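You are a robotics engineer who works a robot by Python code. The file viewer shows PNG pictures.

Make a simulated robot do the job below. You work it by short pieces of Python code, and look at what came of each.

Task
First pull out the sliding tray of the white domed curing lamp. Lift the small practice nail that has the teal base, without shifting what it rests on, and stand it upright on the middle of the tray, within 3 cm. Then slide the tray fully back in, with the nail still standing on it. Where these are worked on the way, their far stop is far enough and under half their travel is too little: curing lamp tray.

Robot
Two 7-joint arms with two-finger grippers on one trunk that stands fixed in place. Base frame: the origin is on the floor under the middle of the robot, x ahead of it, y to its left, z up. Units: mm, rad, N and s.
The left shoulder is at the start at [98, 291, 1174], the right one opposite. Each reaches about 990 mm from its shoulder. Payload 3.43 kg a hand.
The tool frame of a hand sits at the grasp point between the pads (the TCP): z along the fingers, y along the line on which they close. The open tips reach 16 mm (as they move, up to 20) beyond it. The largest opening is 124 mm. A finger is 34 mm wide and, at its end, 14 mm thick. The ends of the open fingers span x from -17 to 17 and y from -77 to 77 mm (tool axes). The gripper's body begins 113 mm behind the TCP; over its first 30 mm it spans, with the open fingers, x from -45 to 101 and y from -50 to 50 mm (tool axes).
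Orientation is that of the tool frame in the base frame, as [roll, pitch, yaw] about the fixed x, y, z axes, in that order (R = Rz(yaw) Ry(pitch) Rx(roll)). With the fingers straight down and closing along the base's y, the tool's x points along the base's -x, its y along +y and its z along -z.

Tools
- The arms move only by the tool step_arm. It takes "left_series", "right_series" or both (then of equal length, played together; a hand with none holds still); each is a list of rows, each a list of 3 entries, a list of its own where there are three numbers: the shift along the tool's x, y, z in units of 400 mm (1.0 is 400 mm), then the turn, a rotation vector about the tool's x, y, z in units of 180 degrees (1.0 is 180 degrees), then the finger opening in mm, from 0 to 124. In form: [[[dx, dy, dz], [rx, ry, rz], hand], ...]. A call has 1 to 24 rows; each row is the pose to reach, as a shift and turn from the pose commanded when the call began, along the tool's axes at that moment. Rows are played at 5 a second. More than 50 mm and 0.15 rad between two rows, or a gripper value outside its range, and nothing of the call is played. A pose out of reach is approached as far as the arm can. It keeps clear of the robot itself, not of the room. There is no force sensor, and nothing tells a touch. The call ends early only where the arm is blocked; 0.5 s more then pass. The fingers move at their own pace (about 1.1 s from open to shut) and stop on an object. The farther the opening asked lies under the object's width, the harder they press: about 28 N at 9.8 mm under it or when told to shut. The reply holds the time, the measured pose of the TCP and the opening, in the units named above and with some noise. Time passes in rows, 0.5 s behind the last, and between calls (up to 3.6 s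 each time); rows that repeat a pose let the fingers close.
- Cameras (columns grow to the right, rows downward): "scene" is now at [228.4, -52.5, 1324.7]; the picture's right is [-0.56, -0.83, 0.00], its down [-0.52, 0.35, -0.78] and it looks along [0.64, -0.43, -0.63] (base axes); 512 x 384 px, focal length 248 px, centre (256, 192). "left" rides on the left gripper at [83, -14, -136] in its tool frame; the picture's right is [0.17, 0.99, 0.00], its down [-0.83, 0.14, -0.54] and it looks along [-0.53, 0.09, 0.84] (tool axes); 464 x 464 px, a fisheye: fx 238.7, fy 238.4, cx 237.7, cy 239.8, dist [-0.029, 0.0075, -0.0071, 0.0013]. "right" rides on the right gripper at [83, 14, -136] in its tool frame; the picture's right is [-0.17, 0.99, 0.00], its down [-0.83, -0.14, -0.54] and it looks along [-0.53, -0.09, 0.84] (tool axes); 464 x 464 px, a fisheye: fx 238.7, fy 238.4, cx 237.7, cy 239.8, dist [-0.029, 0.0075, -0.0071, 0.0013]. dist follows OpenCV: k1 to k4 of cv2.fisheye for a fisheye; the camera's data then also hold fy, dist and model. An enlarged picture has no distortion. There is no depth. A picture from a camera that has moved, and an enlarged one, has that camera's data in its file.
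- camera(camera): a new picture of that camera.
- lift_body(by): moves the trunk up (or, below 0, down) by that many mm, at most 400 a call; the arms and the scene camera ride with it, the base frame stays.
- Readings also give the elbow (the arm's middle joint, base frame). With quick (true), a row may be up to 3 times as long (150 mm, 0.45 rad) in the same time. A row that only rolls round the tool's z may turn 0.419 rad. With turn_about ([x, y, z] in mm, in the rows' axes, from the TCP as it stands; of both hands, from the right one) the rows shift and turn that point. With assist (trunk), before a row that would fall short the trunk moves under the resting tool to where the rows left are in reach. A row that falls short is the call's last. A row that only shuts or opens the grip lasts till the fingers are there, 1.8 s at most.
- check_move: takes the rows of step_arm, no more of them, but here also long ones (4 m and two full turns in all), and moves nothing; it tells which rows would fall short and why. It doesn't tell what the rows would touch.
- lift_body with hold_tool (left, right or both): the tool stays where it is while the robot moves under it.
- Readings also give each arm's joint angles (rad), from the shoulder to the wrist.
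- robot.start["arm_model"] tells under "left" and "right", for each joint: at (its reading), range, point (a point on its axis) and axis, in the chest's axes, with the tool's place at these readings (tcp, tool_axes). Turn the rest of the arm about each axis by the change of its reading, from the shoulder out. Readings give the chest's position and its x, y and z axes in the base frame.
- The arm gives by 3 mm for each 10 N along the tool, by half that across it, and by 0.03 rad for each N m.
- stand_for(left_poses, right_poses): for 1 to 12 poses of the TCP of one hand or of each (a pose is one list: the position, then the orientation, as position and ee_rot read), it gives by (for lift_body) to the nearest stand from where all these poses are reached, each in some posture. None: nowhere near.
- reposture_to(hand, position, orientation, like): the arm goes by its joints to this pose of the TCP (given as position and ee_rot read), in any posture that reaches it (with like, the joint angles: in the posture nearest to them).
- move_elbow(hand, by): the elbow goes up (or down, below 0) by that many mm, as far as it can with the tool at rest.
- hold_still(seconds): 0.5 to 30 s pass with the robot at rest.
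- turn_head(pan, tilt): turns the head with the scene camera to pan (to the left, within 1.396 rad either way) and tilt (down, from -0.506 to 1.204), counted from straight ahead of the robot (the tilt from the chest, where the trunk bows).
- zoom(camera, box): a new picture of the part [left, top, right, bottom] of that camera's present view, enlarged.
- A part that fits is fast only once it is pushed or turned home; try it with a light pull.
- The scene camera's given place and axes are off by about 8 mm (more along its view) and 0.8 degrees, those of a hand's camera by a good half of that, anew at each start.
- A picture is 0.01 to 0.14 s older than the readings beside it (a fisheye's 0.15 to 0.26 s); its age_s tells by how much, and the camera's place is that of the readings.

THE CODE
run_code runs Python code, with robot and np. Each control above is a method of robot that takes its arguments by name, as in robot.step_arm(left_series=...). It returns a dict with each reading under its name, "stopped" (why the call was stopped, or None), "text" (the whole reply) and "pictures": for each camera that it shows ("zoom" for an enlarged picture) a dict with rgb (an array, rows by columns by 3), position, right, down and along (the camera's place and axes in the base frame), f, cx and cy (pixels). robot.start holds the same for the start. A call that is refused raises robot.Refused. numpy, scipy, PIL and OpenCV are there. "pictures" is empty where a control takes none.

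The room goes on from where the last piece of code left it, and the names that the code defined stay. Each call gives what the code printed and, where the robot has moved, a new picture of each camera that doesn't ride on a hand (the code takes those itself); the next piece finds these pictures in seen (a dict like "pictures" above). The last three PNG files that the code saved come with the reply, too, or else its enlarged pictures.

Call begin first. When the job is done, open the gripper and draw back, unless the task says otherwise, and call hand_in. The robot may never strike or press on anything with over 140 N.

Request:
begin()

```text
The code runs in /workdir/runs/start0.
time_s: 0.0
left_position: [510.4, 43.2, 1007.4]
left_ee_rot: [-3.14, 0.0, 3.142]
left_opening: 124.0
left_joint angles: [2.848, 0.115, -1.963, 1.813, -1.107, 0.578, -3.011]
left_elbow: [404.8, 305.0, 1403.6]
right_position: [467.9, -535.7, 992.0]
right_ee_rot: [3.141, 0.001, 3.14]
right_opening: 123.8
right_joint angles: [0.257, 2.112, 0.346, 1.951, -1.321, 0.447, 2.196]
right_elbow: [194.4, -615.2, 1356.1]
trunk travel left (down, up): [-325.0, 266.0]
chest position: [81.1, -0.0, 1184.8]
chest axes: [[0.8241, -0.0002, -0.5664], [0.0002, 1.0, 0.0], [0.5664, -0.0001, 0.8241]]
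head pan, tilt: [-0.595, 0.682]
at 0 s; pictures: scene
```

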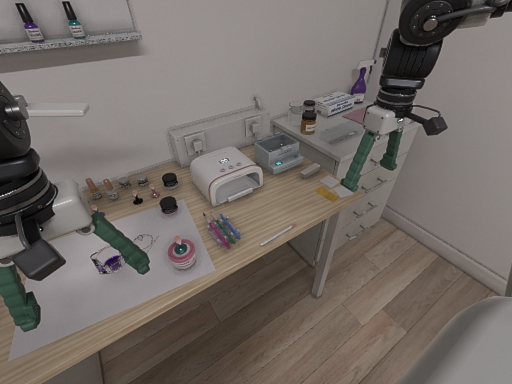

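```python
import json
print(robot.start.keys())
print(json.dumps(robot.start['arm_model'],default=lambda o:o.tolist()))
from PIL import Image
def sv(p,name,scale=1):
    im=Image.fromarray(np.asarray(p['rgb']).astype(np.uint8))
    if scale!=1: im=im.resize((int(im.width*scale),int(im.height*scale)),Image.BICUBIC)
    im.save(name)
def meta(p): return {k:v for k,v in p.items() if k!='rgb'}
print(meta(robot.start['pictures']['scene']))
z1=robot.zoom(camera='scene',box=[170,125,290,215])['pictures']['zoom']; sv(z1,'z1.png'); print(meta(z1), z1['rgb'].shape)
z2=robot.zoom(camera='scene',box=[140,215,225,280])['pictures']['zoom']; sv(z2,'z2.png'); print(meta(z2))
z3=robot.zoom(camera='scene',box=[70,155,200,250])['pictures']['zoom']; sv(z3,'z3.png'); print(meta(z3))
```

```text
dict_keys(['stopped', 'text', 'time_s', 'left_position', 'left_ee_rot', 'left_opening', 'left_joint angles', 'left_elbow', 'right_position', 'right_ee_rot', 'right_opening', 'right_joint angles', 'right_elbow', 'trunk travel left (down, up)', 'chest position', 'chest axes', 'head pan, tilt', 'pictures', 'arm_model'])
{"left": {"at": [2.84768, 0.11484, -1.96332, 1.8141, -1.10654, 0.57823, -3.00999], "range": [[-1.15192, 2.96706], [-0.40143, 2.56563], [-2.56563, 2.56563], [0.03491, 2.51327], [-1.46608, 1.46608], [-2.00713, 2.00713], [-3.00197, 3.00197]], "point": [[20.0, 216.0, 0.0], [20.0, 291.0, 0.0], [53.2, 304.2, 109.8], [143.5, 305.6, 365.6], [242.3, 49.5, 329.6], [316.2, 43.8, 298.8], [347.4, 43.8, 253.5]], "axis": [[0.0, -1.0, 0.0], [-0.9571, 0.0, 0.2897], [-0.2878, -0.1146, -0.9508], [0.8716, 0.38, -0.3096], [-0.3749, 0.1099, -0.9205], [0.108, 0.9914, 0.0744], [-0.5662, -0.0002, 0.8243]], "slides": [false, false, false, false, false, false, false], "tcp": [454.9, 43.9, 96.9], "tool_axes": [[-0.8243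, -0.0001, -0.5662], [-0.0003, 1.0, 0.0001], [0.5662, 0.0002, -0.8243]]}, "right": {"at": [0.25587, 2.11132, 0.34505, 1.95145, -1.32087, 0.4468, 2.19597], "range": [[-1.15192, 2.96706], [-0.40143, 2.56563], [-2.56563, 2.56563], [0.03491, 2.51327], [-1.46608, 1.46608], [-2.00713, 2.00713], [-3.00197, 3.00197]], "point": [[20.0, -216.1, 0.0], [20.0, -291.0, 0.0], [5.0, -390.0, 57.5], [-3.2, -615.3, 208.2], [229.8, -506.8, 310.8], [287.5, -534.9, 262.7], [318.7, -534.9, 217.3]], "axis": [[0.0, -1.0, 0.0], [-0.9674, 0.0, -0.2531], [-0.1303, -0.8574, 0.4979], [-0.5315, 0.4843, 0.695], [0.1901, -0.7314, 0.655], [0.6684, 0.585, 0.4593], [0.5664, 0.0, -0.8241]], "slides": [false, false, false, false, false, false, false], "tcp": [426.3, -534.9, 60.7], "tool_axes": [[-0.8241, 0.0003, -0.5664], [0.0003, 1.0, 0.0002], [0.5664, 0.0, -0.8241]]}}
{'position': array([ 228.4,  -52.5, 1324.7]), 'right': array([-0.5603, -0.8283,  0.    ]), 'down': array([-0.5224,  0.3533, -0.7761]), 'along': array([ 0.6428, -0.4348, -0.6306]), 'f': 248.0, 'cx': 256.0, 'cy': 192.0, 'age_s': 0.037}
{'position': array([ 228.4,  -52.5, 1324.7]), 'right': array([-0.5603, -0.8283,  0.    ]), 'down': array([-0.5224,  0.3533, -0.7761]), 'along': array([ 0.6428, -0.4348, -0.6306]), 'f': 1058.2, 'cx': 366.9, 'cy': 285.9, 'age_s': 0.037} (384, 512, 3)
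{'position': array([ 228.4,  -52.5, 1324.7]), 'right': array([-0.5603, -0.8283,  0.    ]), 'down': array([-0.5224,  0.3533, -0.7761]), 'along': array([ 0.6428, -0.4348, -0.6306]), 'f': 1465.3, 'cx': 690.2, 'cy': -135.9, 'age_s': 0.037}
{'position': array([ 228.4,  -52.5, 1324.7]), 'right': array([-0.5603, -0.8283,  0.    ]), 'down': array([-0.5224,  0.3533, -0.7761]), 'along': array([ 0.6428, -0.4348, -0.6306]), 'f': 976.8, 'cx': 732.6, 'cy': 150.6, 'age_s': 0.037}
at 0 s; pictures: z1.png, z2.png, z3.png
```

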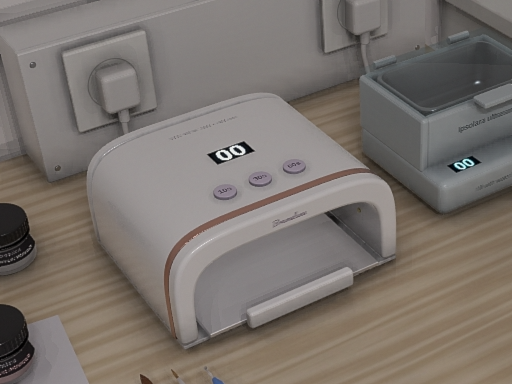

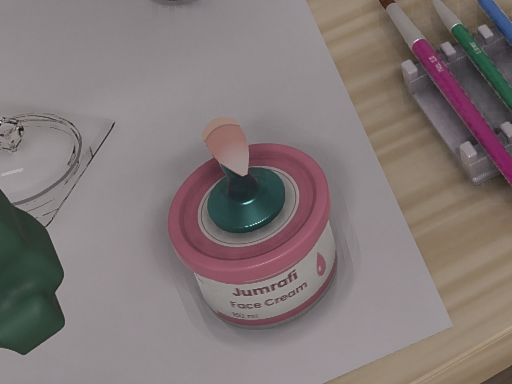

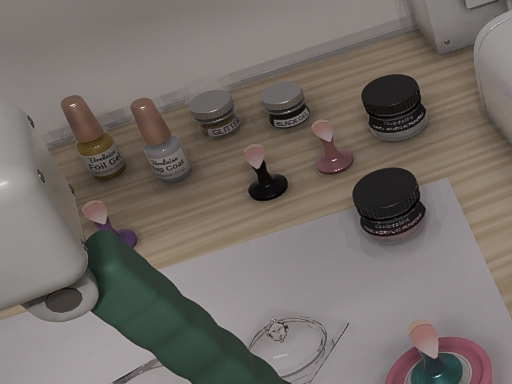

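```python
import cv2
from scipy.spatial.transform import Rotation as Rot
np.set_printoptions(precision=3,suppress=True,linewidth=160)
P={}
def cam(name,key,scale=2):
    r=robot.camera(camera=name); p=r['pictures'][name]; P[key]=p; sv(p,key+'.png',scale); return p
def zoom(name,box,key):
    r=robot.zoom(camera=name,box=box); p=r['pictures']['zoom']; P[key]=p; sv(p,key+'.png'); return p
P['z1']=z1;P['z2']=z2;P['z3']=z3;P['s0']=robot.start['pictures']['scene']
p=cam('left','l0'); print(meta(p))
p=cam('right','r0'); print(meta(p))
sv(P['s0'],'s0.png',2.5)
```

```text
{'position': array([ 428.7,   30.7, 1141.6]), 'right': array([-0.167,  0.986, -0.   ]), 'down': array([0.831, 0.141, 0.538]), 'along': array([ 0.531,  0.09 , -0.843]), 'f': 238.7, 'cx': 237.7, 'cy': 239.8, 'fy': 238.4, 'dist': array([-0.029,  0.007, -0.007,  0.001]), 'model': 'fisheye', 'age_s': 0.236}
{'position': array([ 383.8, -522. , 1130.1]), 'right': array([ 0.166,  0.986, -0.   ]), 'down': array([ 0.83 , -0.139,  0.54 ]), 'along': array([ 0.533, -0.09 , -0.842]), 'f': 238.7, 'cx': 237.7, 'cy': 239.8, 'fy': 238.4, 'dist': array([-0.029,  0.007, -0.007,  0.001]), 'model': 'fisheye', 'age_s': 0.209}
at 0 s; pictures: l0.png, r0.png, s0.png
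```

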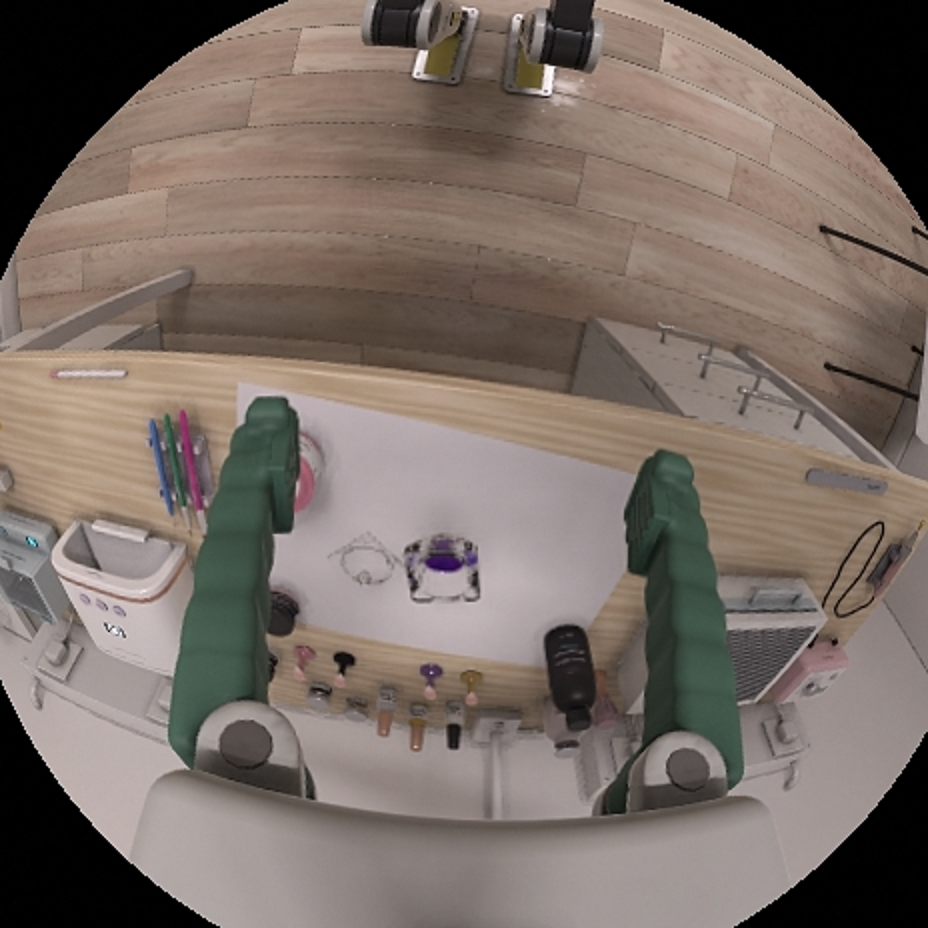

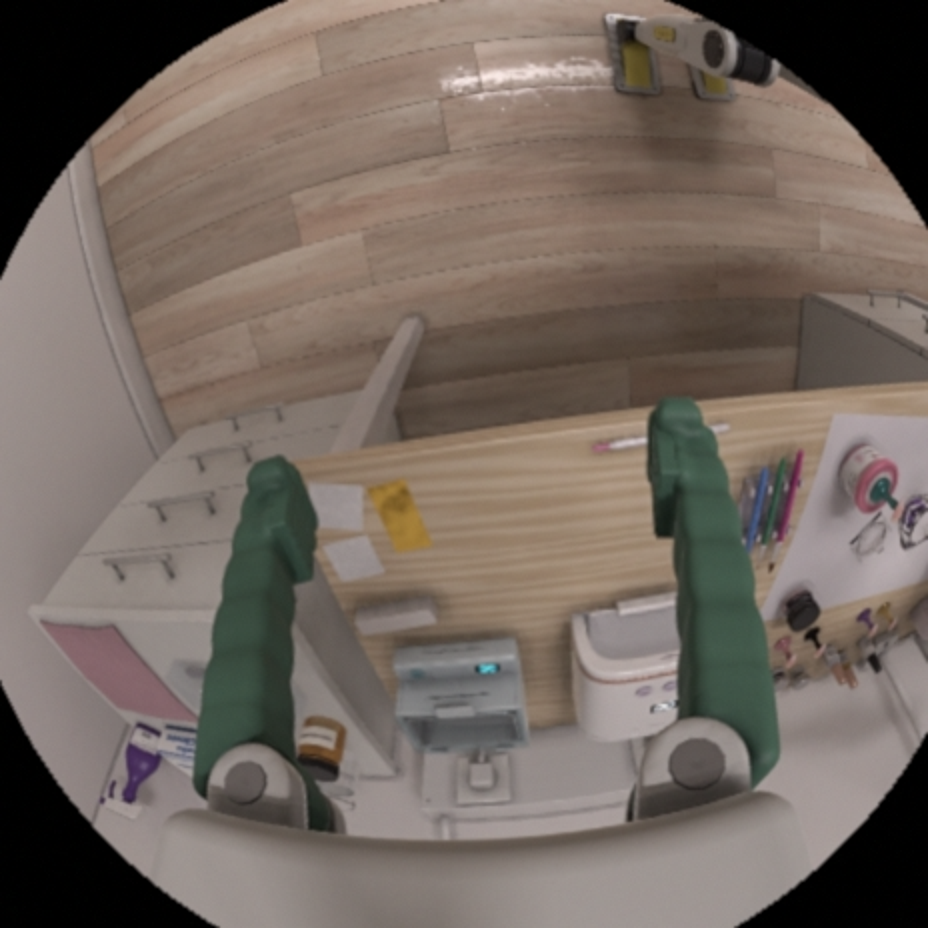

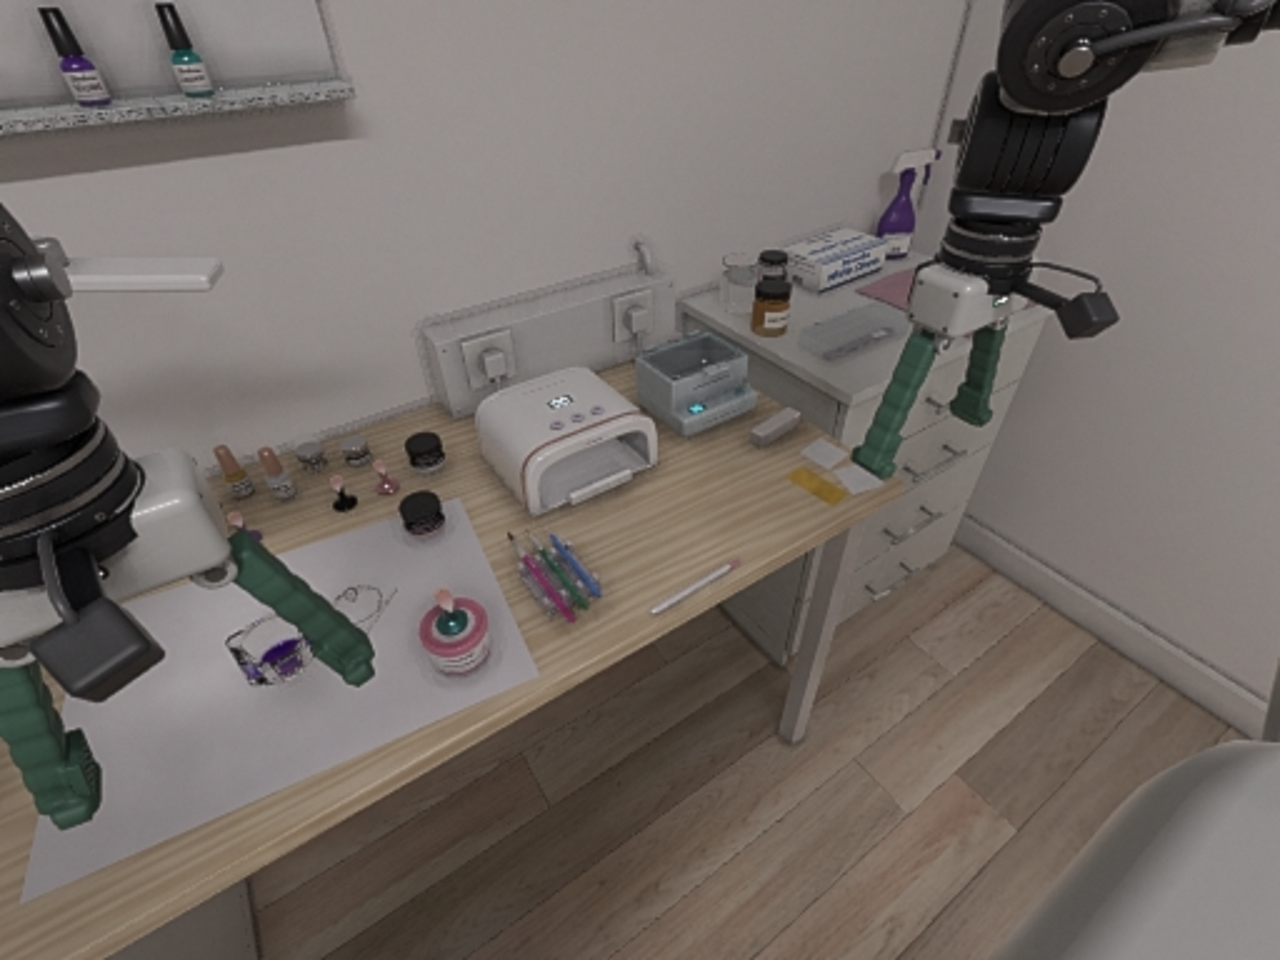

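```python
def ray(p,u,v):
    if p.get('model')=='fisheye':
        K=np.array([[p['f'],0,p['cx']],[0,p['fy'],p['cy']],[0,0,1.]])
        xd=(u-p['cx'])/p['f']; yd=(v-p['cy'])/p['fy']; td=np.hypot(xd,yd); k=p['dist']
        t=td
        for _ in range(20):
            t=td/(1+k[0]*t**2+k[1]*t**4+k[2]*t**6+k[3]*t**8)
        s=np.sin(t)/max(td,1e-9)
        d=np.array([xd*s,yd*s,np.cos(t)])
    else:
        d=np.array([(u-p['cx'])/p['f'],(v-p['cy'])/p.get('fy',p['f']),1.])
    w=d[0]*np.array(p['right'])+d[1]*np.array(p['down'])+d[2]*np.array(p['along'])
    return np.array(p['position'],float), w/np.linalg.norm(w)
def proj(p,X):
    d=np.array(X,float)-p['position']; x,y,z=d@p['right'],d@p['down'],d@p['along']
    if p.get('model')=='fisheye':
        r=np.hypot(x,y); t=np.arctan2(r,z); k=p['dist']; td=t*(1+k[0]*t**2+k[1]*t**4+k[2]*t**6+k[3]*t**8)
        return np.array([p['cx']+p['f']*td*x/r,p['cy']+p['fy']*td*y/r])
    return np.array([p['cx']+p['f']*x/z,p['cy']+p.get('fy',p['f'])*y/z])
def tri(*obs):
    A=np.zeros((3,3));b=np.zeros(3);rs=[]
    for k,u,v in obs:
        o,d=ray(P[k],u,v);M=np.eye(3)-np.outer(d,d);A+=M;b+=M@o;rs.append((o,M))
    X=np.linalg.solve(A,b)
    return X,np.array([np.linalg.norm(M@(X-o)) for o,M in rs])
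def onz(k,u,v,z):
    o,d=ray(P[k],u,v); return o+d*(z-o[2])/d[2]
print('paper corner',tri(('s0',538/2.5,676/2.5),('l0',238/2,383/2),('r0',833/2,415/2)))
print('pen tip',tri(('s0',739/2.5,563/2.5),('l0',52/2,374/2),('r0',594/2,448/2)))
print('pen tip2',tri(('s0',653/2.5,612/2.5),('l0',127/2,374/2),('r0',729/2,428/2)))
print('display',tri(('s0',560/2.5,402/2.5),('l0',116/2,630/2),('r0',663/2,707/2)))
print('handle right end',tri(('z1',350,272),('l0',95/2,523/2),('r0',618/2,606/2)))
print('handle left end',tri(('z1',250,314),('l0',148/2,536/2)))
print('nail base',tri(('z2',245,198),('r0',881/2,491/2)))
print('nail top',tri(('z2',226,140),('r0',899/2,513/2)))
zoom('left',[15,230,125,340],'l0z');zoom('right',[400,205,464,269],'r0z')
```

```text
paper corner (array([ 602.319, -170.088,  754.102]), array([4.888, 3.615, 2.028]))
pen tip (array([ 606.822, -451.104,  753.588]), array([5.884, 4.859, 2.34 ]))
pen tip2 (array([ 600.979, -313.609,  757.437]), array([7.65 , 6.063, 2.713]))
display (array([ 928.19 , -378.405,  850.734]), array([7.193, 5.624, 4.038]))
handle right end (array([ 818.22 , -427.251,  766.606]), array([7.24 , 5.155, 2.945]))
handle left end (array([ 857.629, -357.124,  729.227]), array([1.695, 1.695]))
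nail base (array([ 668.365, -117.374,  816.404]), array([2.345, 2.345]))
nail top (array([ 670.526, -117.179,  853.689]), array([3.185, 3.185]))
at 0 s; pictures: l0z.png, r0z.png
```

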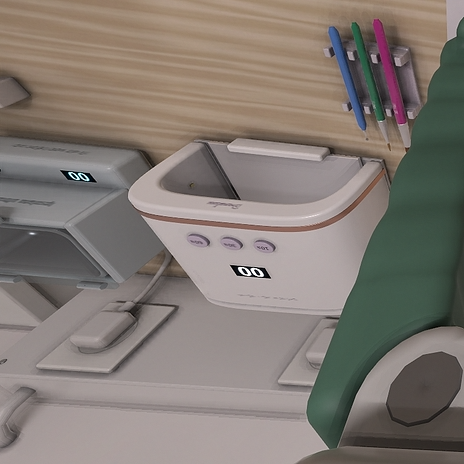

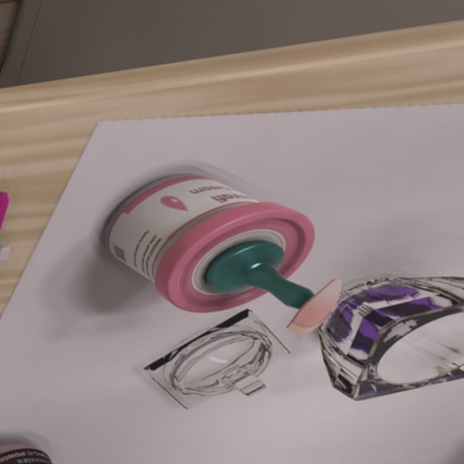

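```python
def R_of(rpy): return Rot.from_euler('xyz',rpy).as_matrix()
def rpy_of(R): return Rot.from_matrix(R).as_euler('xyz')
last=robot.start
CMD={h:[np.array(last[h+'_position'],float),R_of(last[h+'_ee_rot']),124.0] for h in('left','right')}
RD=np.diag([-1.,1.,-1.])
def Rt(yaw=0,tilt=0,side=0):
    # tilt (deg): fingers swing from straight down toward forward; yaw (deg) about the vertical
    return Rot.from_euler('z',yaw,degrees=True).as_matrix()@Rot.from_euler('y',-tilt,degrees=True).as_matrix()@Rot.from_euler('x',side,degrees=True).as_matrix()@RD
def rows_for(h,wps,step=30,astep=0.12):
    p0,R0,g0=CMD[h]; rows=[];poses=[]; pa,Ra,ga=p0,R0,g0
    for (p,R,g) in wps:
        p=pa if p is None else np.array(p,float); R=Ra if R is None else R; g=ga if g is None else g
        rv=Rot.from_matrix(Ra.T@R).as_rotvec()
        n=max(1,int(np.ceil(np.linalg.norm(p-pa)/step)),int(np.ceil(np.linalg.norm(rv)/astep)))
        for i in range(1,n+1):
            t=i/n; poses.append((pa+(p-pa)*t,Ra@Rot.from_rotvec(rv*t).as_matrix(),ga+(g-ga)*t))
        pa,Ra,ga=p,R,g
    return poses
def torows(h,poses):
    p0,R0,_=CMD[h]
    return [[(R0.T@(p-p0)/400).tolist(),(Rot.from_matrix(R0.T@R).as_rotvec()/np.pi).tolist(),float(g)] for p,R,g in poses]
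def show(h,r):
    Rm=R_of(r[h+'_ee_rot'])
    print(h,'pos',np.array(r[h+'_position']),'err',np.array(r[h+'_position'])-CMD[h][0],'roterr',Rot.from_matrix(Rm@CMD[h][1].T).as_rotvec(),'open',r[h+'_opening'],'q',np.array(r[h+'_joint angles']),'elbow',np.array(r[h+'_elbow']),'stopped',r['stopped'],'t',r['time_s'])
def play(h,poses):
    global last
    while poses:
        ch,poses=poses[:24],poses[24:]
        r=robot.step_arm(**{h+'_series':torows(h,ch)}); last=r
        CMD[h]=[ch[-1][0].copy(),ch[-1][1].copy(),ch[-1][2]]
        if r['stopped']:
            print(r['text']); show(h,r)
            CMD[h]=[np.array(r[h+'_position'],float),R_of(r[h+'_ee_rot']),ch[-1][2]]
            return r
    show(h,r); return r
def mv(h,p=None,R=None,g=None,step=30,astep=0.12):
    return play(h,rows_for(h,[(p,R,g)],step,astep))
def chk(h,wps):
    poses=rows_for(h,wps,1e9,1e9)
    r=robot.check_move(**{h+'_series':torows(h,poses)}); print(r['text']); return r
chk('right',[([660,-390,950],Rt(0,10),None)])
r=mv('right',[660,-390,950],Rt(0,10)); print(r['text'])
cam('right','r1')
```

```text
every row is in reach
right pos [ 660.7 -388.8  949.7] err [ 0.7  1.2 -0.3] roterr [ 0.     0.007 -0.001] open 123.8 q [-0.351  2.445  0.82   1.634 -1.101  0.311  2.454] elbow [ 364.1 -521.4 1335.9] stopped None t 2.3
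time_s: 2.3
left_position: [510.5, 43.3, 1007.2]
left_ee_rot: [-3.14, 0.0, 3.142]
left_opening: 124.0
left_joint angles: [2.847, 0.113, -1.963, 1.813, -1.107, 0.578, -3.011]
left_elbow: [407.9, 303.2, 1406.0]
right_position: [660.7, -388.8, 949.7]
right_ee_rot: [-3.142, 0.168, 3.141]
right_opening: 123.8
right_joint angles: [-0.351, 2.445, 0.82, 1.634, -1.101, 0.311, 2.454]
right_elbow: [364.1, -521.4, 1335.9]
right joints allow a turn about the tool's z of: [0.524, -5.585]
trunk travel left (down, up): [-325.0, 266.0]
chest position: [81.1, -0.0, 1185.2]
chest axes: [[0.8243, 0.0, -0.5662], [0.0, 1.0, 0.0], [0.5662, 0.0, 0.8243]]
head pan, tilt: [-0.595, 0.682]
at 2 s; pictures: scene, r1.png
```

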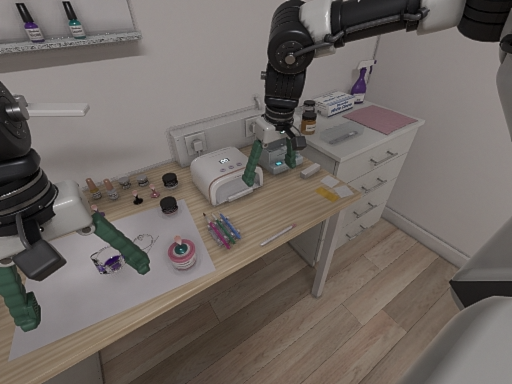

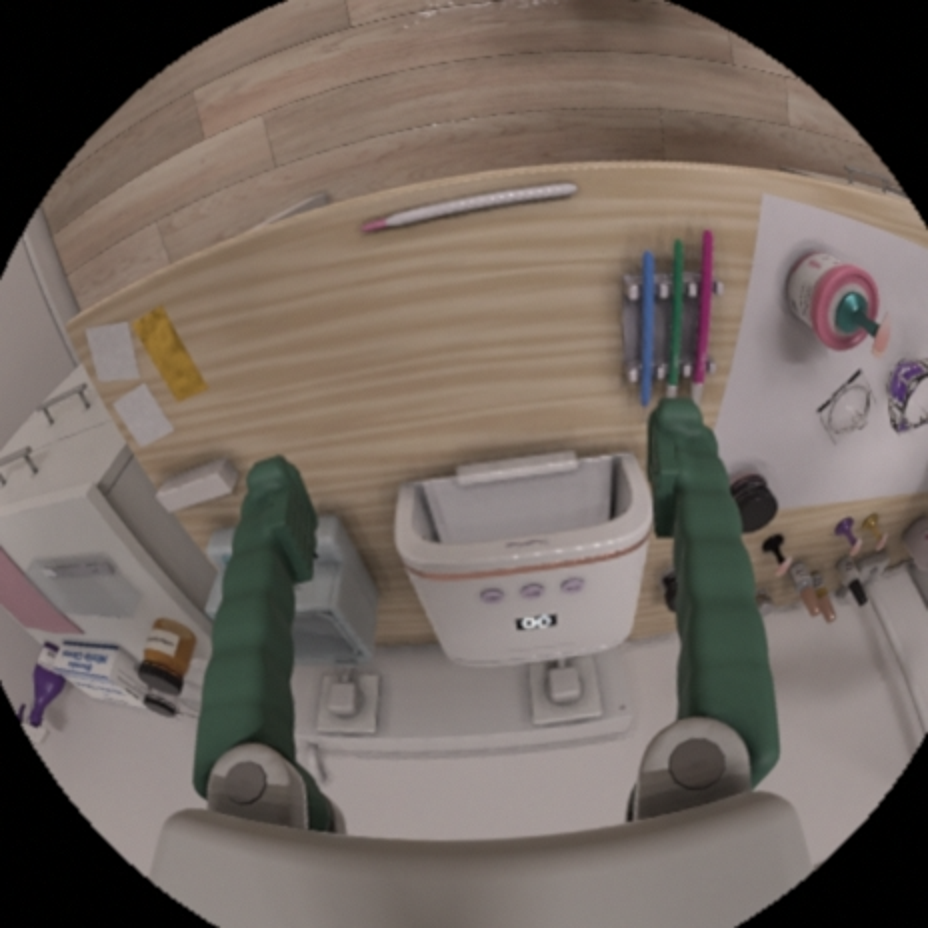

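```python
zoom('right',[190,195,335,340],'r1z'); zoom('right',[385,115,455,185],'r1n')
sv(P['r1z'],'r1z.png',2)
chk('right',[([730,-385,850],Rt(0,40),None)])
r=mv('right',[730,-385,850],Rt(0,40))
cam('right','r2')
```

```text
every row is in reach
right pos [ 727.7 -383.4  851.6] err [-2.3  1.6  1.6] roterr [-0.004  0.005 -0.005] open 123.8 q [-0.6    2.309  0.778  1.817 -0.581 -0.428  2.421] elbow [ 365.5 -557.9 1252.7] stopped None t 3.8
at 4 s; pictures: scene, r1n.png, r1z.png, r2.png
```

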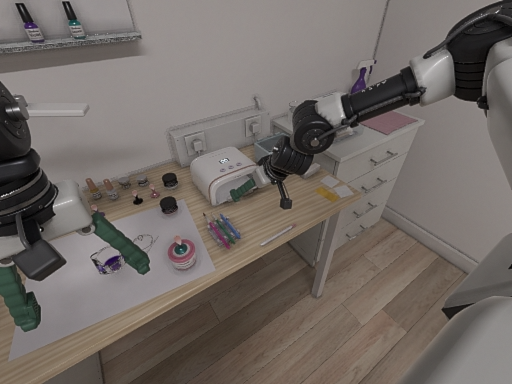

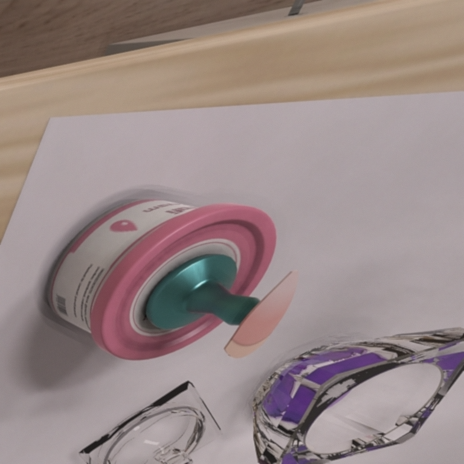

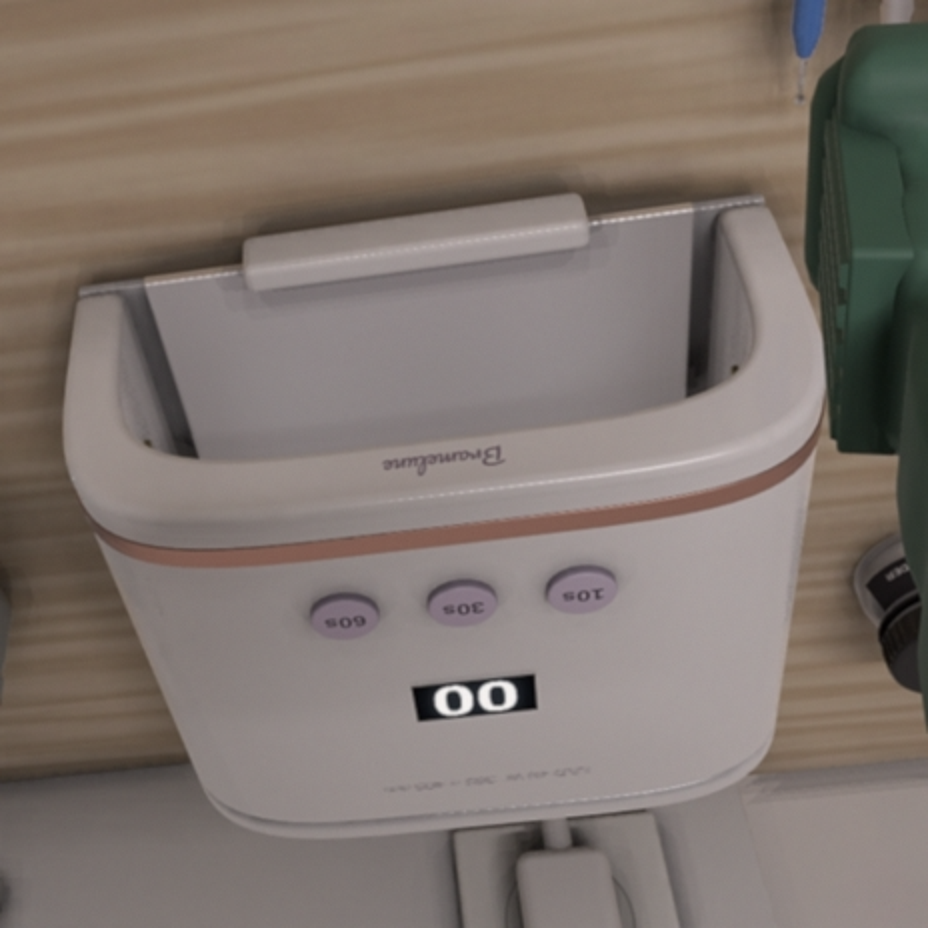

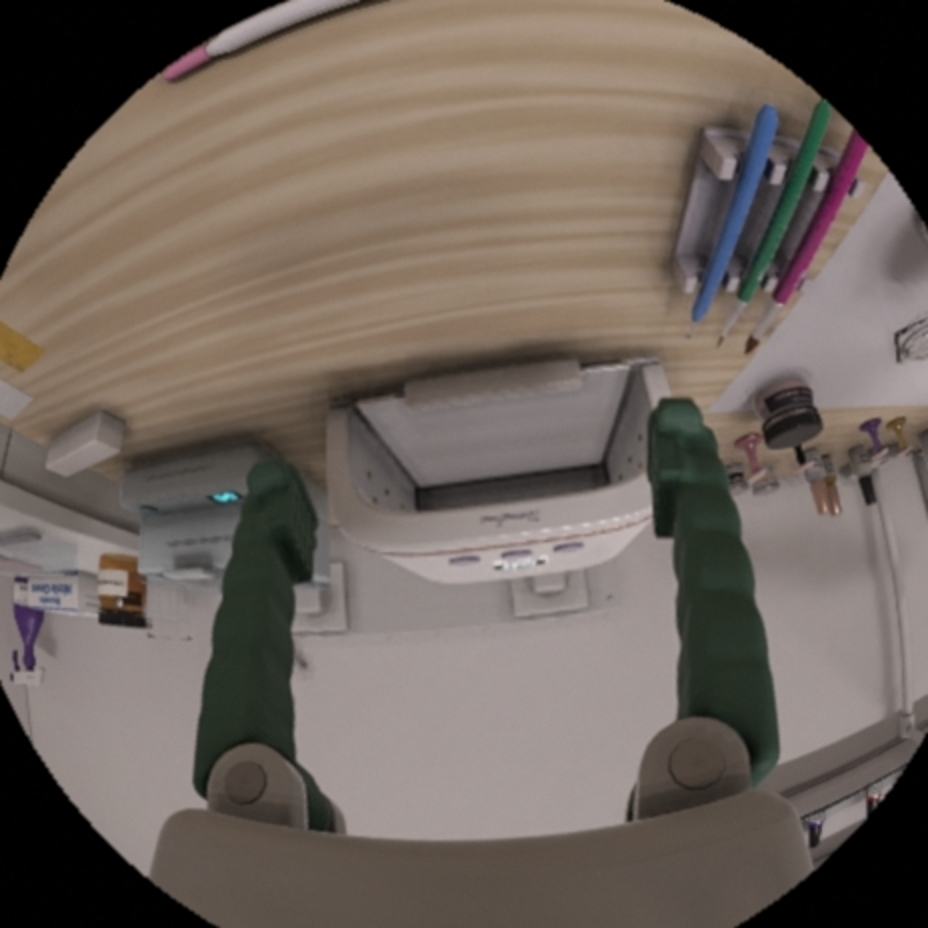

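```python
robot.hold_still(seconds=0.5)
zoom('right',[160,135,340,315],'r2z'); sv(P['r2z'],'r2z.png',2); print(meta(P['r2z']),meta(P['r1z']))
```

```text
{'position': array([ 576.5, -369.3,  902.2]), 'right': array([0.128, 0.986, 0.105]), 'down': array([ 0.293, -0.139,  0.946]), 'along': array([ 0.948, -0.09 , -0.307]), 'f': 536.4, 'cx': 196.3, 'cy': 274.5, 'age_s': 0.201} {'position': array([ 554.5, -376.1, 1071.2]), 'right': array([0.16 , 0.987, 0.027]), 'down': array([ 0.727, -0.137,  0.673]), 'along': array([ 0.668, -0.088, -0.739]), 'f': 677.1, 'cx': 147.1, 'cy': 137.4, 'age_s': 0.217}
at 4 s; pictures: scene, r2z.png
```

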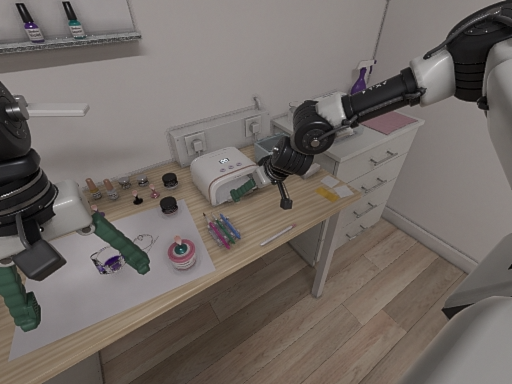

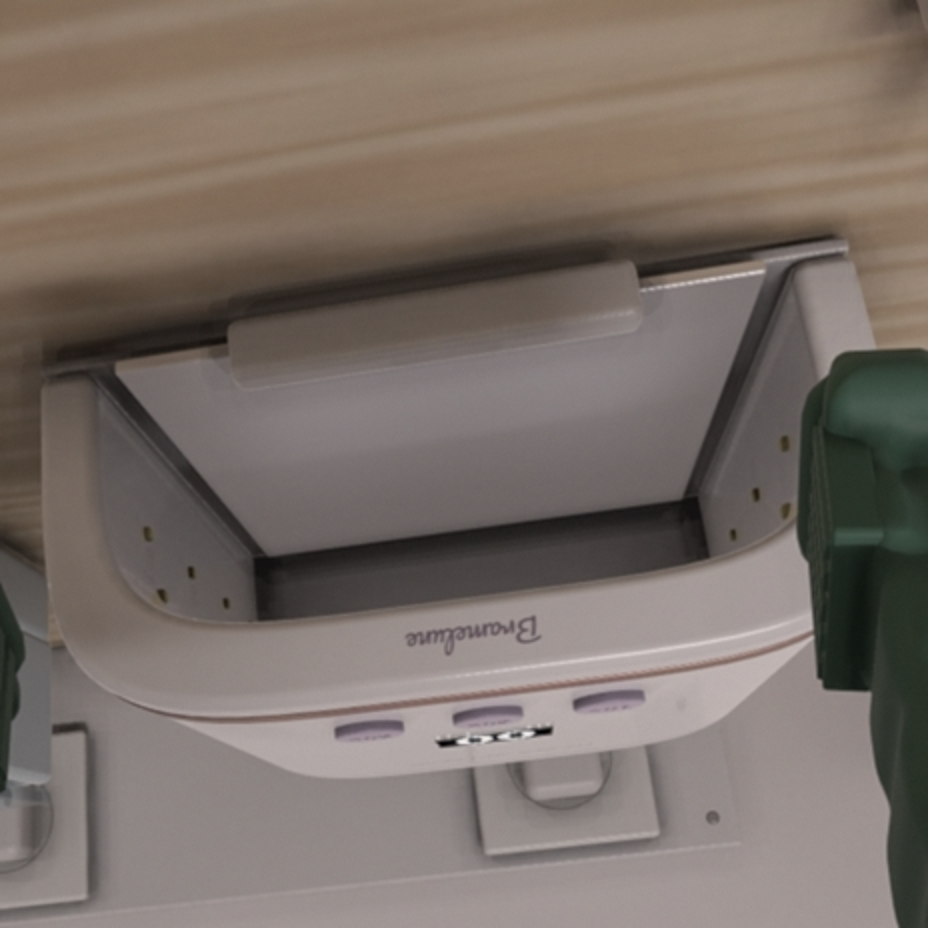

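```python
def t2(name,*o):
    X,e=tri(*[(k,u/2,v/2) for k,u,v in o]); print(name,X,e); return X
a=t2('base plate R corner',('r1z',78,290),('r2z',43,370))
b=t2('base plate L corner',('r1z',763,198),('r2z',847,242))
c=t2('tray R front top',('r1z',145,283),('r2z',116,373))
d=t2('tray L front top',('r1z',693,210),('r2z',765,272))
t2('bar R front bottom',('r1z',243,241),('r2z',228,324))
t2('bar L front bottom',('r1z',581,193),('r2z',634,260))
t2('bar R front top',('r1z',244,271),('r2z',232,372))
t2('bar L front top',('r1z',588,225),('r2z',641,309))
t2('bar R back top',('r1z',248,291),('r2z',238,390))
t2('bar L back top',('r1z',589,245),('r2z',639,330))
t2('B logo',('r1z',493,454),('r2z',528,628))
t2('e logo',('r1z',387,466),('r2z',411,640))
t2('30s',('r1z',462,605),('r2z',488,718))
t2('LED R',('r1z',148,443),('r2z',147,534))
t2('LED L',('r1z',735,370),('r2z',785,443))
print(np.degrees(np.arctan2((b-a)[0],(b-a)[1])),np.degrees(np.arctan2((d-c)[0],(d-c)[1])))
for z in (759,761,763):
    print(z,onz('r2z',268/2,557/2,z),onz('r2z',684/2,498/2,z),onz('r2z',116/2,373/2,z),onz('r2z',765/2,272/2,z))
```

```text
base plate R corner [ 834.926 -484.552  752.534] [1.831 1.831]
base plate L corner [ 839.145 -265.637  750.011] [1.221 1.221]
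tray R front top [ 828.909 -460.982  760.473] [2.019 2.019]
tray L front top [ 832.864 -289.636  758.392] [0.77 0.77]
bar R front bottom [ 823.499 -428.475  754.024] [1.442 1.442]
bar L front bottom [ 824.061 -322.913  753.83 ] [0.163 0.163]
bar R front top [ 822.87  -428.067  768.628] [1.467 1.467]
bar L front top [ 825.152 -323.388  767.47 ] [0.143 0.143]
bar R back top [ 829.134 -428.156  770.813] [1.607 1.607]
bar L back top [ 830.374 -323.852  770.529] [0.034 0.034]
B logo [ 830.676 -362.817  844.502] [0.353 0.353]
e logo [ 831.168 -390.857  843.584] [0.743 0.743]
30s [ 876.996 -376.188  857.904] [0.478 0.478]
LED R [ 865.31  -466.701  794.006] [1.823 1.823]
LED L [ 868.269 -284.27   792.956] [0.746 0.746]
1.1041555982001523 1.3222207938292716
759 [1005.942 -463.969  759.   ] [1005.672 -287.768  759.   ] [ 830.306 -463.637  759.   ] [ 831.533 -289.247  759.   ]
761 [ 999.944 -462.647  761.   ] [ 999.678 -288.906  761.   ] [ 826.761 -462.32   761.   ] [ 827.971 -290.365  761.   ]
763 [ 993.947 -461.325  763.   ] [ 993.684 -290.045  763.   ] [ 823.216 -461.002  763.   ] [ 824.409 -291.483  763.   ]
at 4 s; pictures: none, as the robot has not moved
```

```python
TP={}
def zat(name,X,half,key,scale=2):
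    r=robot.camera(camera=name); p=r['pictures'][name]; c=proj(p,X)
    H,W=p['rgb'].shape[:2]; hy=half*H/W
    c[0]=np.clip(c[0],half,W-half); c[1]=np.clip(c[1],hy,H-hy)
    z=zoom(name,[float(c[0]-half),float(c[1]-hy),float(c[0]+half),float(c[1]+hy)],key); sv(z,key+'.png',scale); P[key+'_f']=p
    return z
print(robot.camera(camera='right').keys())
mv('right',[720,-400,900],Rt(0,20))
chk('right',[([780,-440,920],Rt(55,12),None)])
mv('right',[780,-440,920],Rt(55,12)); robot.hold_still(seconds=0.6)
zat('right',[850,-375,800],90,'r3z')
chk('right',[([740,-330,915],Rt(-22,12),None)])
mv('right',[740,-330,915],Rt(-22,12)); robot.hold_still(seconds=0.6)
zat('right',[850,-375,800],90,'r4z')
```

```text
dict_keys(['stopped', 'text', 'taken', 'pictures'])
right pos [ 718.2 -398.1  900.9] err [-1.8  1.9  0.9] roterr [ 0.004 -0.002  0.007] open 123.8 q [-0.473  2.426  0.803  1.585 -0.892  0.105  2.429] elbow [ 379.4 -525.6 1301.5] stopped None t 5.3
right hand would fall short: row 1 (row 1: joint 2 at its end (1 is at the shoulder); short by 13.0 mm and 0.157 rad; another posture of the arm reaches the last pose; with assist the robot looks for a place from which the rows are in reach)
right pos [ 768.5 -433.   917.1] err [-11.5   7.   -2.9] roterr [ 0.013 -0.02  -0.156] open 123.8 q [-0.752  2.56   1.216  0.815 -1.309  0.407  1.049] elbow [ 429.9 -478.9 1234.1] stopped None t 7.8
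right hand would fall short: row 1 (row 1: joint 2, 5 at its end (1 is at the shoulder); short by 31.0 mm and 0.349 rad; another posture of the arm reaches the last pose; with assist the robot looks for a place from which the rows are in reach)
right pos [ 748.6 -345.6  914. ] err [  8.6 -15.6  -1. ] roterr [ 0.01  -0.027  0.184] open 123.8 q [-0.848  2.564  1.527  1.196 -1.456 -0.073  2.384] elbow [ 435.7 -473.5 1213.7] stopped None t 10.8
at 11 s; pictures: scene, r3z.png, r4z.png
```

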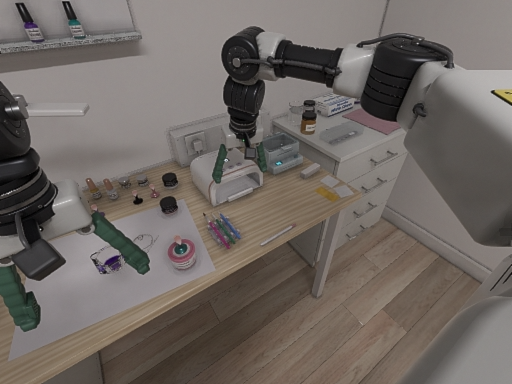

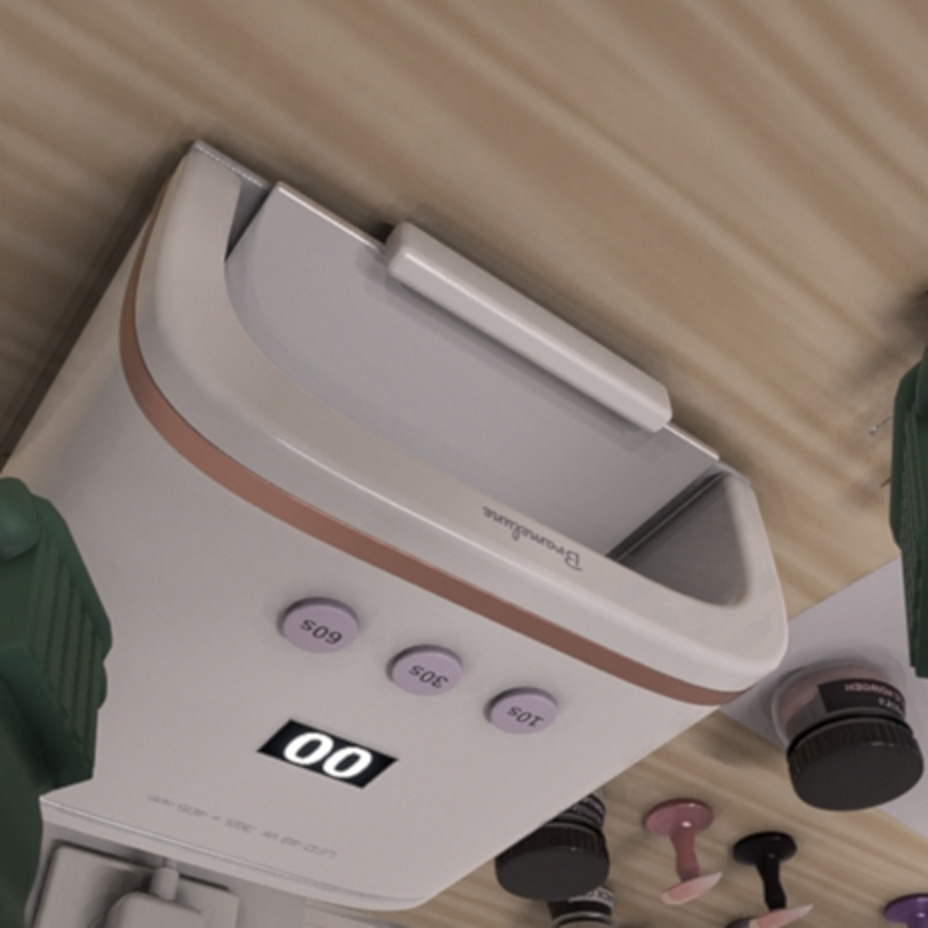

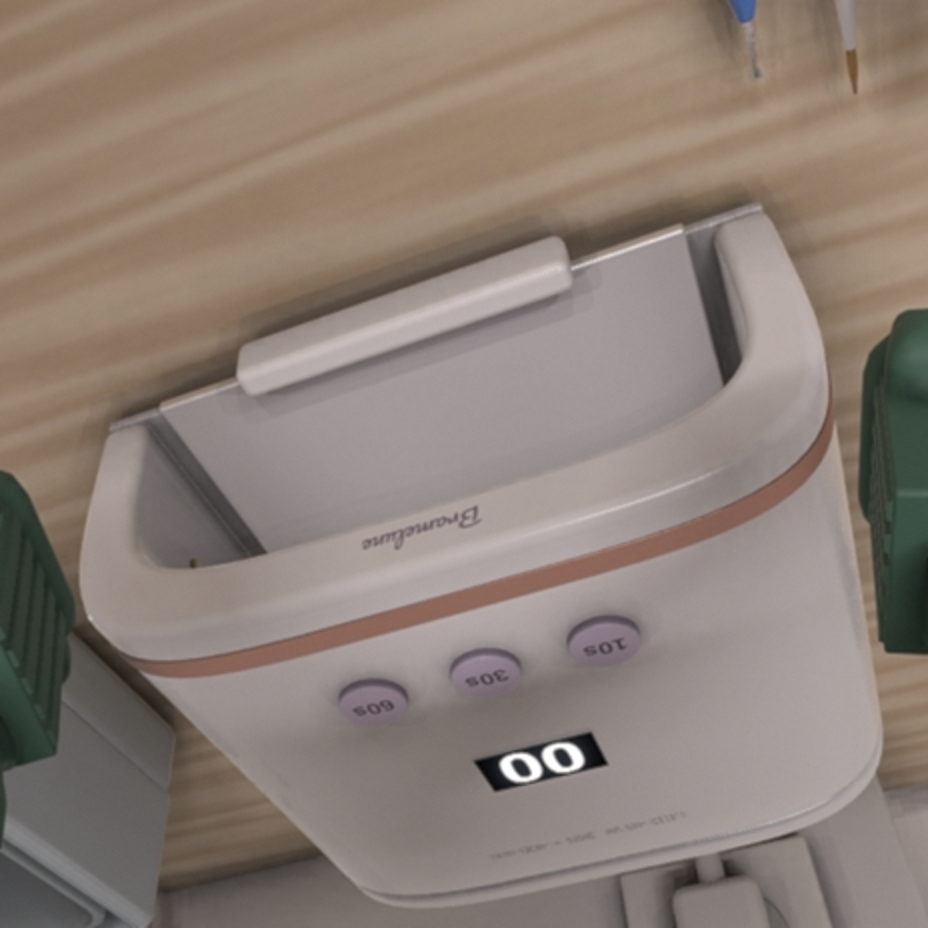

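```python
from scipy.optimize import least_squares
def sync(h):
    global last
    last=robot.hold_still(seconds=0.5)
    CMD[h]=[np.array(last[h+'_position'],float),R_of(last[h+'_ee_rot']),CMD[h][2]]
sync('right')
OBS={
'bR':{'r1z':(78,289),'r2z':(43,369),'r3z':(198,141),'r4z':(110,425)},
'bL':{'r1z':(763,197),'r2z':(847,240),'r4z':(760,206)},
'tR':{'r1z':(145,283),'r2z':(116,373),'r3z':(275,188),'r4z':(161,412)},
'tL':{'r1z':(693,210),'r2z':(765,272),'r3z':(718,459),'r4z':(683,231)},
'30':{'r1z':(462,607),'r2z':(488,719),'r3z':(428,676),'r4z':(486,679)},
'60':{'r1z':(345,621),'r2z':(370,735),'r3z':(321,632),'r4z':(373,707)},
'10':{'r1z':(582,594),'r2z':(610,704),'r3z':(524,715),'r4z':(604,647)},
'd1':{'r1z':(413,687),'r3z':(291,719),'r4z':(474,760)},
'd2':{'r1z':(536,675),'r3z':(397,760),'r4z':(593,732)},
'd3':{'r1z':(537,709),'r3z':(369,791),'r4z':(608,764)},
'd4':{'r1z':(419,722),'r3z':(257,750),'r4z':(496,792)},
'e':{'r1z':(387,467),'r2z':(411,640),'r3z':(487,513),'r4z':(366,545)},
'LED':{'r1z':(148,443),'r2z':(147,534),'r4z':(193,563)},
}
def corr(p,c):
    q=dict(p); A=np.array([p['right'],p['down'],p['along']]).T
    U,_,Vt=np.linalg.svd(A); A=U@Vt
    A2=A@Rot.from_rotvec(c[:3]).as_matrix(); q['right'],q['down'],q['along']=A2.T
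    q['position']=np.array(p['position'])+A@c[3:6]; return q
def ba(OBS,sig=1.0):
    names=list(OBS); X0=[tri(*[(k,u/2,v/2) for k,(u,v) in OBS[n].items()])[0] for n in names]
    def res(x):
        c=x[:6]; r=[]
        for i,n in enumerate(names):
            for k,(u,v) in OBS[n].items():
                r+=list((proj(corr(P[k],c),x[6+3*i:9+3*i])-np.array([u/2,v/2]))/sig)
        return np.r_[r,c[:3]/0.006,c[3:]/3.5]
    s=least_squares(res,np.r_[np.zeros(6),np.ravel(X0)],x_scale=np.r_[[.001]*3,[1]*(3+3*len(names))])
    cov=np.linalg.inv(s.jac.T@s.jac)
    print('corr',s.x[:6],'sd',np.sqrt(np.diag(cov))[:6],'rms',np.sqrt(np.mean(s.fun[:-6]**2))*sig)
    for i,n in enumerate(names): print(n,s.x[6+3*i:9+3*i],np.sqrt(np.diag(cov))[6+3*i:9+3*i],'raw',X0[i])
    return s.x[:6]
cR=ba(OBS)
AM=robot.start['arm_model']
def fk(h,q,rd=None):
    rd=rd or last; m=AM[h]; T=np.eye(4); pts=[]
    C=np.array(rd['chest axes']).T; c0=np.array(rd['chest position'])
    for i in range(7):
        pts.append(c0+C@(T[:3,:3]@m['point'][i]+T[:3,3]))
        a=np.array(m['axis'][i]);a=a/np.linalg.norm(a); R=Rot.from_rotvec(a*(q[i]-m['at'][i])).as_matrix(); Ti=np.eye(4);Ti[:3,:3]=R;Ti[:3,3]=np.array(m['point'][i])-R@m['point'][i]; T=T@Ti
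    return c0+C@(T[:3,:3]@m['tcp']+T[:3,3]), C@T[:3,:3]@np.array(m['tool_axes']).T, np.array(pts)
print(fk('right',last['right_joint angles']),CMD['right'])
```

```text
corr [ 0.02  -0.008 -0.005  4.265  2.314 16.661] sd [0.003 0.002 0.004 0.813 1.168 1.426] rms 0.682823800559796
bR [ 822.793 -474.702  759.216] [0.663 0.723 1.098] raw [ 823.501 -480.471  760.472]
bL [ 823.66  -275.544  758.707] [1.112 0.751 1.266] raw [ 827.109 -270.893  758.204]
tR [ 819.424 -453.919  765.497] [0.649 0.621 1.057] raw [ 820.176 -458.841  766.782]
tL [ 818.674 -297.196  766.048] [0.698 0.6   1.133] raw [ 820.098 -294.058  767.354]
30 [ 865.555 -374.954  854.661] [0.68  0.492 0.959] raw [ 868.336 -376.711  860.943]
60 [ 865.384 -405.344  854.992] [0.667 0.511 0.944] raw [ 867.897 -408.821  861.197]
10 [ 865.643 -344.434  854.377] [0.697 0.511 0.983] raw [ 868.558 -344.411  860.77 ]
d1 [ 903.34  -391.747  852.632] [1.074 0.579 1.163] raw [ 906.905 -394.437  860.383]
d2 [ 904.558 -357.766  852.064] [1.105 0.584 1.185] raw [ 908.488 -358.792  859.907]
d3 [ 918.711 -357.908  854.21 ] [1.202 0.611 1.184] raw [ 923.415 -358.93   862.349]
d4 [ 922.009 -391.858  852.3  ] [1.213 0.609 1.174] raw [ 926.498 -394.532  860.366]
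e [ 821.862 -388.45   842.225] [0.538 0.433 0.959] raw [ 822.492 -390.929  846.933]
LED [ 852.899 -458.628  796.023] [1.253 0.757 1.102] raw [ 856.584 -464.764  798.403]
(array([ 748.3  , -344.945,  912.319]), array([[-0.954,  0.195,  0.228],
       [ 0.193,  0.981, -0.03 ],
       [-0.23 ,  0.015, -0.973]]), array([[  97.678, -214.7  , 1172.266],
       [  97.678, -289.6  , 1172.266],
       [ 193.721, -352.638, 1183.835],
       [ 435.248, -472.776, 1211.53 ],
       [ 677.268, -339.784, 1229.555],
       [ 692.348, -337.511, 1150.817],
       [ 704.928, -339.183, 1097.212]])) [array([ 748.4, -345.1,  914.3]), array([[-0.953,  0.196,  0.229],
       [ 0.195,  0.98 , -0.028],
       [-0.23 ,  0.018, -0.973]]), 124.0]
at 12 s; pictures: scene
```

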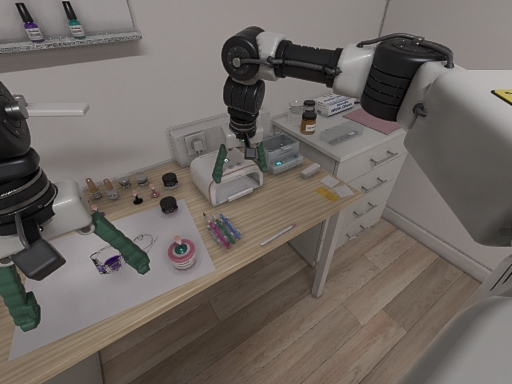

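```python
def overlay(key,segs,name,scale=2,c=None,col=(255,0,0)):
    p=P[key]; q=corr(p,c) if c is not None else p
    im=np.array(Image.fromarray(p['rgb'].astype(np.uint8)).resize((p['rgb'].shape[1]*scale,p['rgb'].shape[0]*scale),Image.BICUBIC))
    for a,b in segs:
        pts=[proj(q,np.array(a)+(np.array(b)-np.array(a))*t)*scale for t in np.linspace(0,1,6)]
        cv2.polylines(im,[np.int32(np.round(np.array(pts)*16))],False,col,1,cv2.LINE_AA,4)
    Image.fromarray(im).save(name)
def boxsegs(lo,hi,p=np.zeros(3),R=np.eye(3)):
    import itertools
    V=[np.array(v,float) for v in itertools.product(*zip(lo,hi))]; S=[]
    for i in range(8):
        for j in (1,2,4):
            if not i&j: S.append((p+R@V[i],p+R@V[i|j]))
    return S
zoom('right',[100,170,370,330],'r5z'); print(P['r5z']['rgb'].shape)
pp,RR=CMD['right'][:2]
overlay('r5z',boxsegs([-17,62,-16],[17,77,16],pp,RR)+boxsegs([-17,-77,-16],[17,-62,16],pp,RR),'o1.png',3)
for n in OBS:
    X,e=tri(*[(k,u/2,v/2) for k,(u,v) in OBS[n].items()])
    print(n,X,{k:np.round(proj(P[k],X)-np.array([u/2,v/2]),1).tolist() for k,(u,v) in OBS[n].items()})
for k in ['r1z','r2z','r3z','r4z']: print(k,meta(P[k]))
```

```text
(464, 464, 3)
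bR [ 823.501 -480.471  760.472] {'r1z': [-2.5, -5.9], 'r2z': [1.6, 3.6], 'r3z': [-0.7, 0.2], 'r4z': [2.5, 2.0]}
bL [ 827.109 -270.893  758.204] {'r1z': [-1.6, -6.0], 'r2z': [-2.8, 4.1], 'r4z': [4.2, 2.0]}
tR [ 820.176 -458.841  766.782] {'r1z': [-3.7, -4.7], 'r2z': [2.0, 3.3], 'r3z': [-0.3, 0.5], 'r4z': [2.7, 1.1]}
tL [ 820.098 -294.058  767.354] {'r1z': [-1.8, -6.3], 'r2z': [-1.7, 3.8], 'r3z': [-0.3, 0.7], 'r4z': [3.3, 2.0]}
30 [ 868.336 -376.711  860.943] {'r1z': [-2.4, -5.1], 'r2z': [-0.0, 2.9], 'r3z': [-1.0, 0.6], 'r4z': [3.3, 1.2]}
60 [ 867.897 -408.821  861.197] {'r1z': [-2.9, -5.3], 'r2z': [0.4, 2.6], 'r3z': [-0.6, 0.4], 'r4z': [3.4, 2.0]}
10 [ 868.558 -344.411  860.77 ] {'r1z': [-2.2, -5.6], 'r2z': [-1.1, 2.7], 'r3z': [-0.7, 1.1], 'r4z': [3.7, 1.5]}
d1 [ 906.905 -394.437  860.383] {'r1z': [-3.2, -4.6], 'r3z': [0.8, 2.2], 'r4z': [2.0, 2.7]}
d2 [ 908.488 -358.792  859.907] {'r1z': [-3.1, -4.7], 'r3z': [0.6, 2.1], 'r4z': [2.1, 2.7]}
d3 [ 923.415 -358.93   862.349] {'r1z': [-2.1, -4.5], 'r3z': [0.3, 1.5], 'r4z': [1.5, 3.0]}
d4 [ 926.498 -394.532  860.366] {'r1z': [-2.9, -4.8], 'r3z': [0.4, 3.0], 'r4z': [1.6, 2.1]}
e [ 822.492 -390.929  846.933] {'r1z': [-3.0, -6.1], 'r2z': [0.1, 3.0], 'r3z': [-0.5, 0.8], 'r4z': [3.6, 2.4]}
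LED [ 856.584 -464.764  798.403] {'r1z': [-3.6, -4.7], 'r2z': [1.5, 2.4], 'r4z': [2.8, 2.0]}
r1z {'position': array([ 554.5, -376.1, 1071.2]), 'right': array([0.16 , 0.987, 0.027]), 'down': array([ 0.727, -0.137,  0.673]), 'along': array([ 0.668, -0.088, -0.739]), 'f': 677.1, 'cx': 147.1, 'cy': 137.4, 'age_s': 0.217}
r2z {'position': array([ 576.5, -369.3,  902.2]), 'right': array([0.128, 0.986, 0.105]), 'down': array([ 0.293, -0.139,  0.946]), 'along': array([ 0.948, -0.09 , -0.307]), 'f': 536.4, 'cx': 196.3, 'cy': 274.5, 'age_s': 0.201}
r3z {'position': array([ 680. , -505.2, 1031. ]), 'right': array([-0.598,  0.801,  0.03 ]), 'down': array([0.571, 0.399, 0.717]), 'along': array([ 0.563,  0.446, -0.696]), 'f': 540.2, 'cx': 241.2, 'cy': 267.9, 'age_s': 0.209}
r4z {'position': array([ 639.7, -313.1, 1027.7]), 'right': array([0.352, 0.934, 0.056]), 'down': array([ 0.639, -0.283,  0.715]), 'along': array([ 0.684, -0.216, -0.697]), 'f': 543.8, 'cx': 224.2, 'cy': 255.1, 'age_s': 0.22}
at 12 s; pictures: r5z.png, o1.png
```

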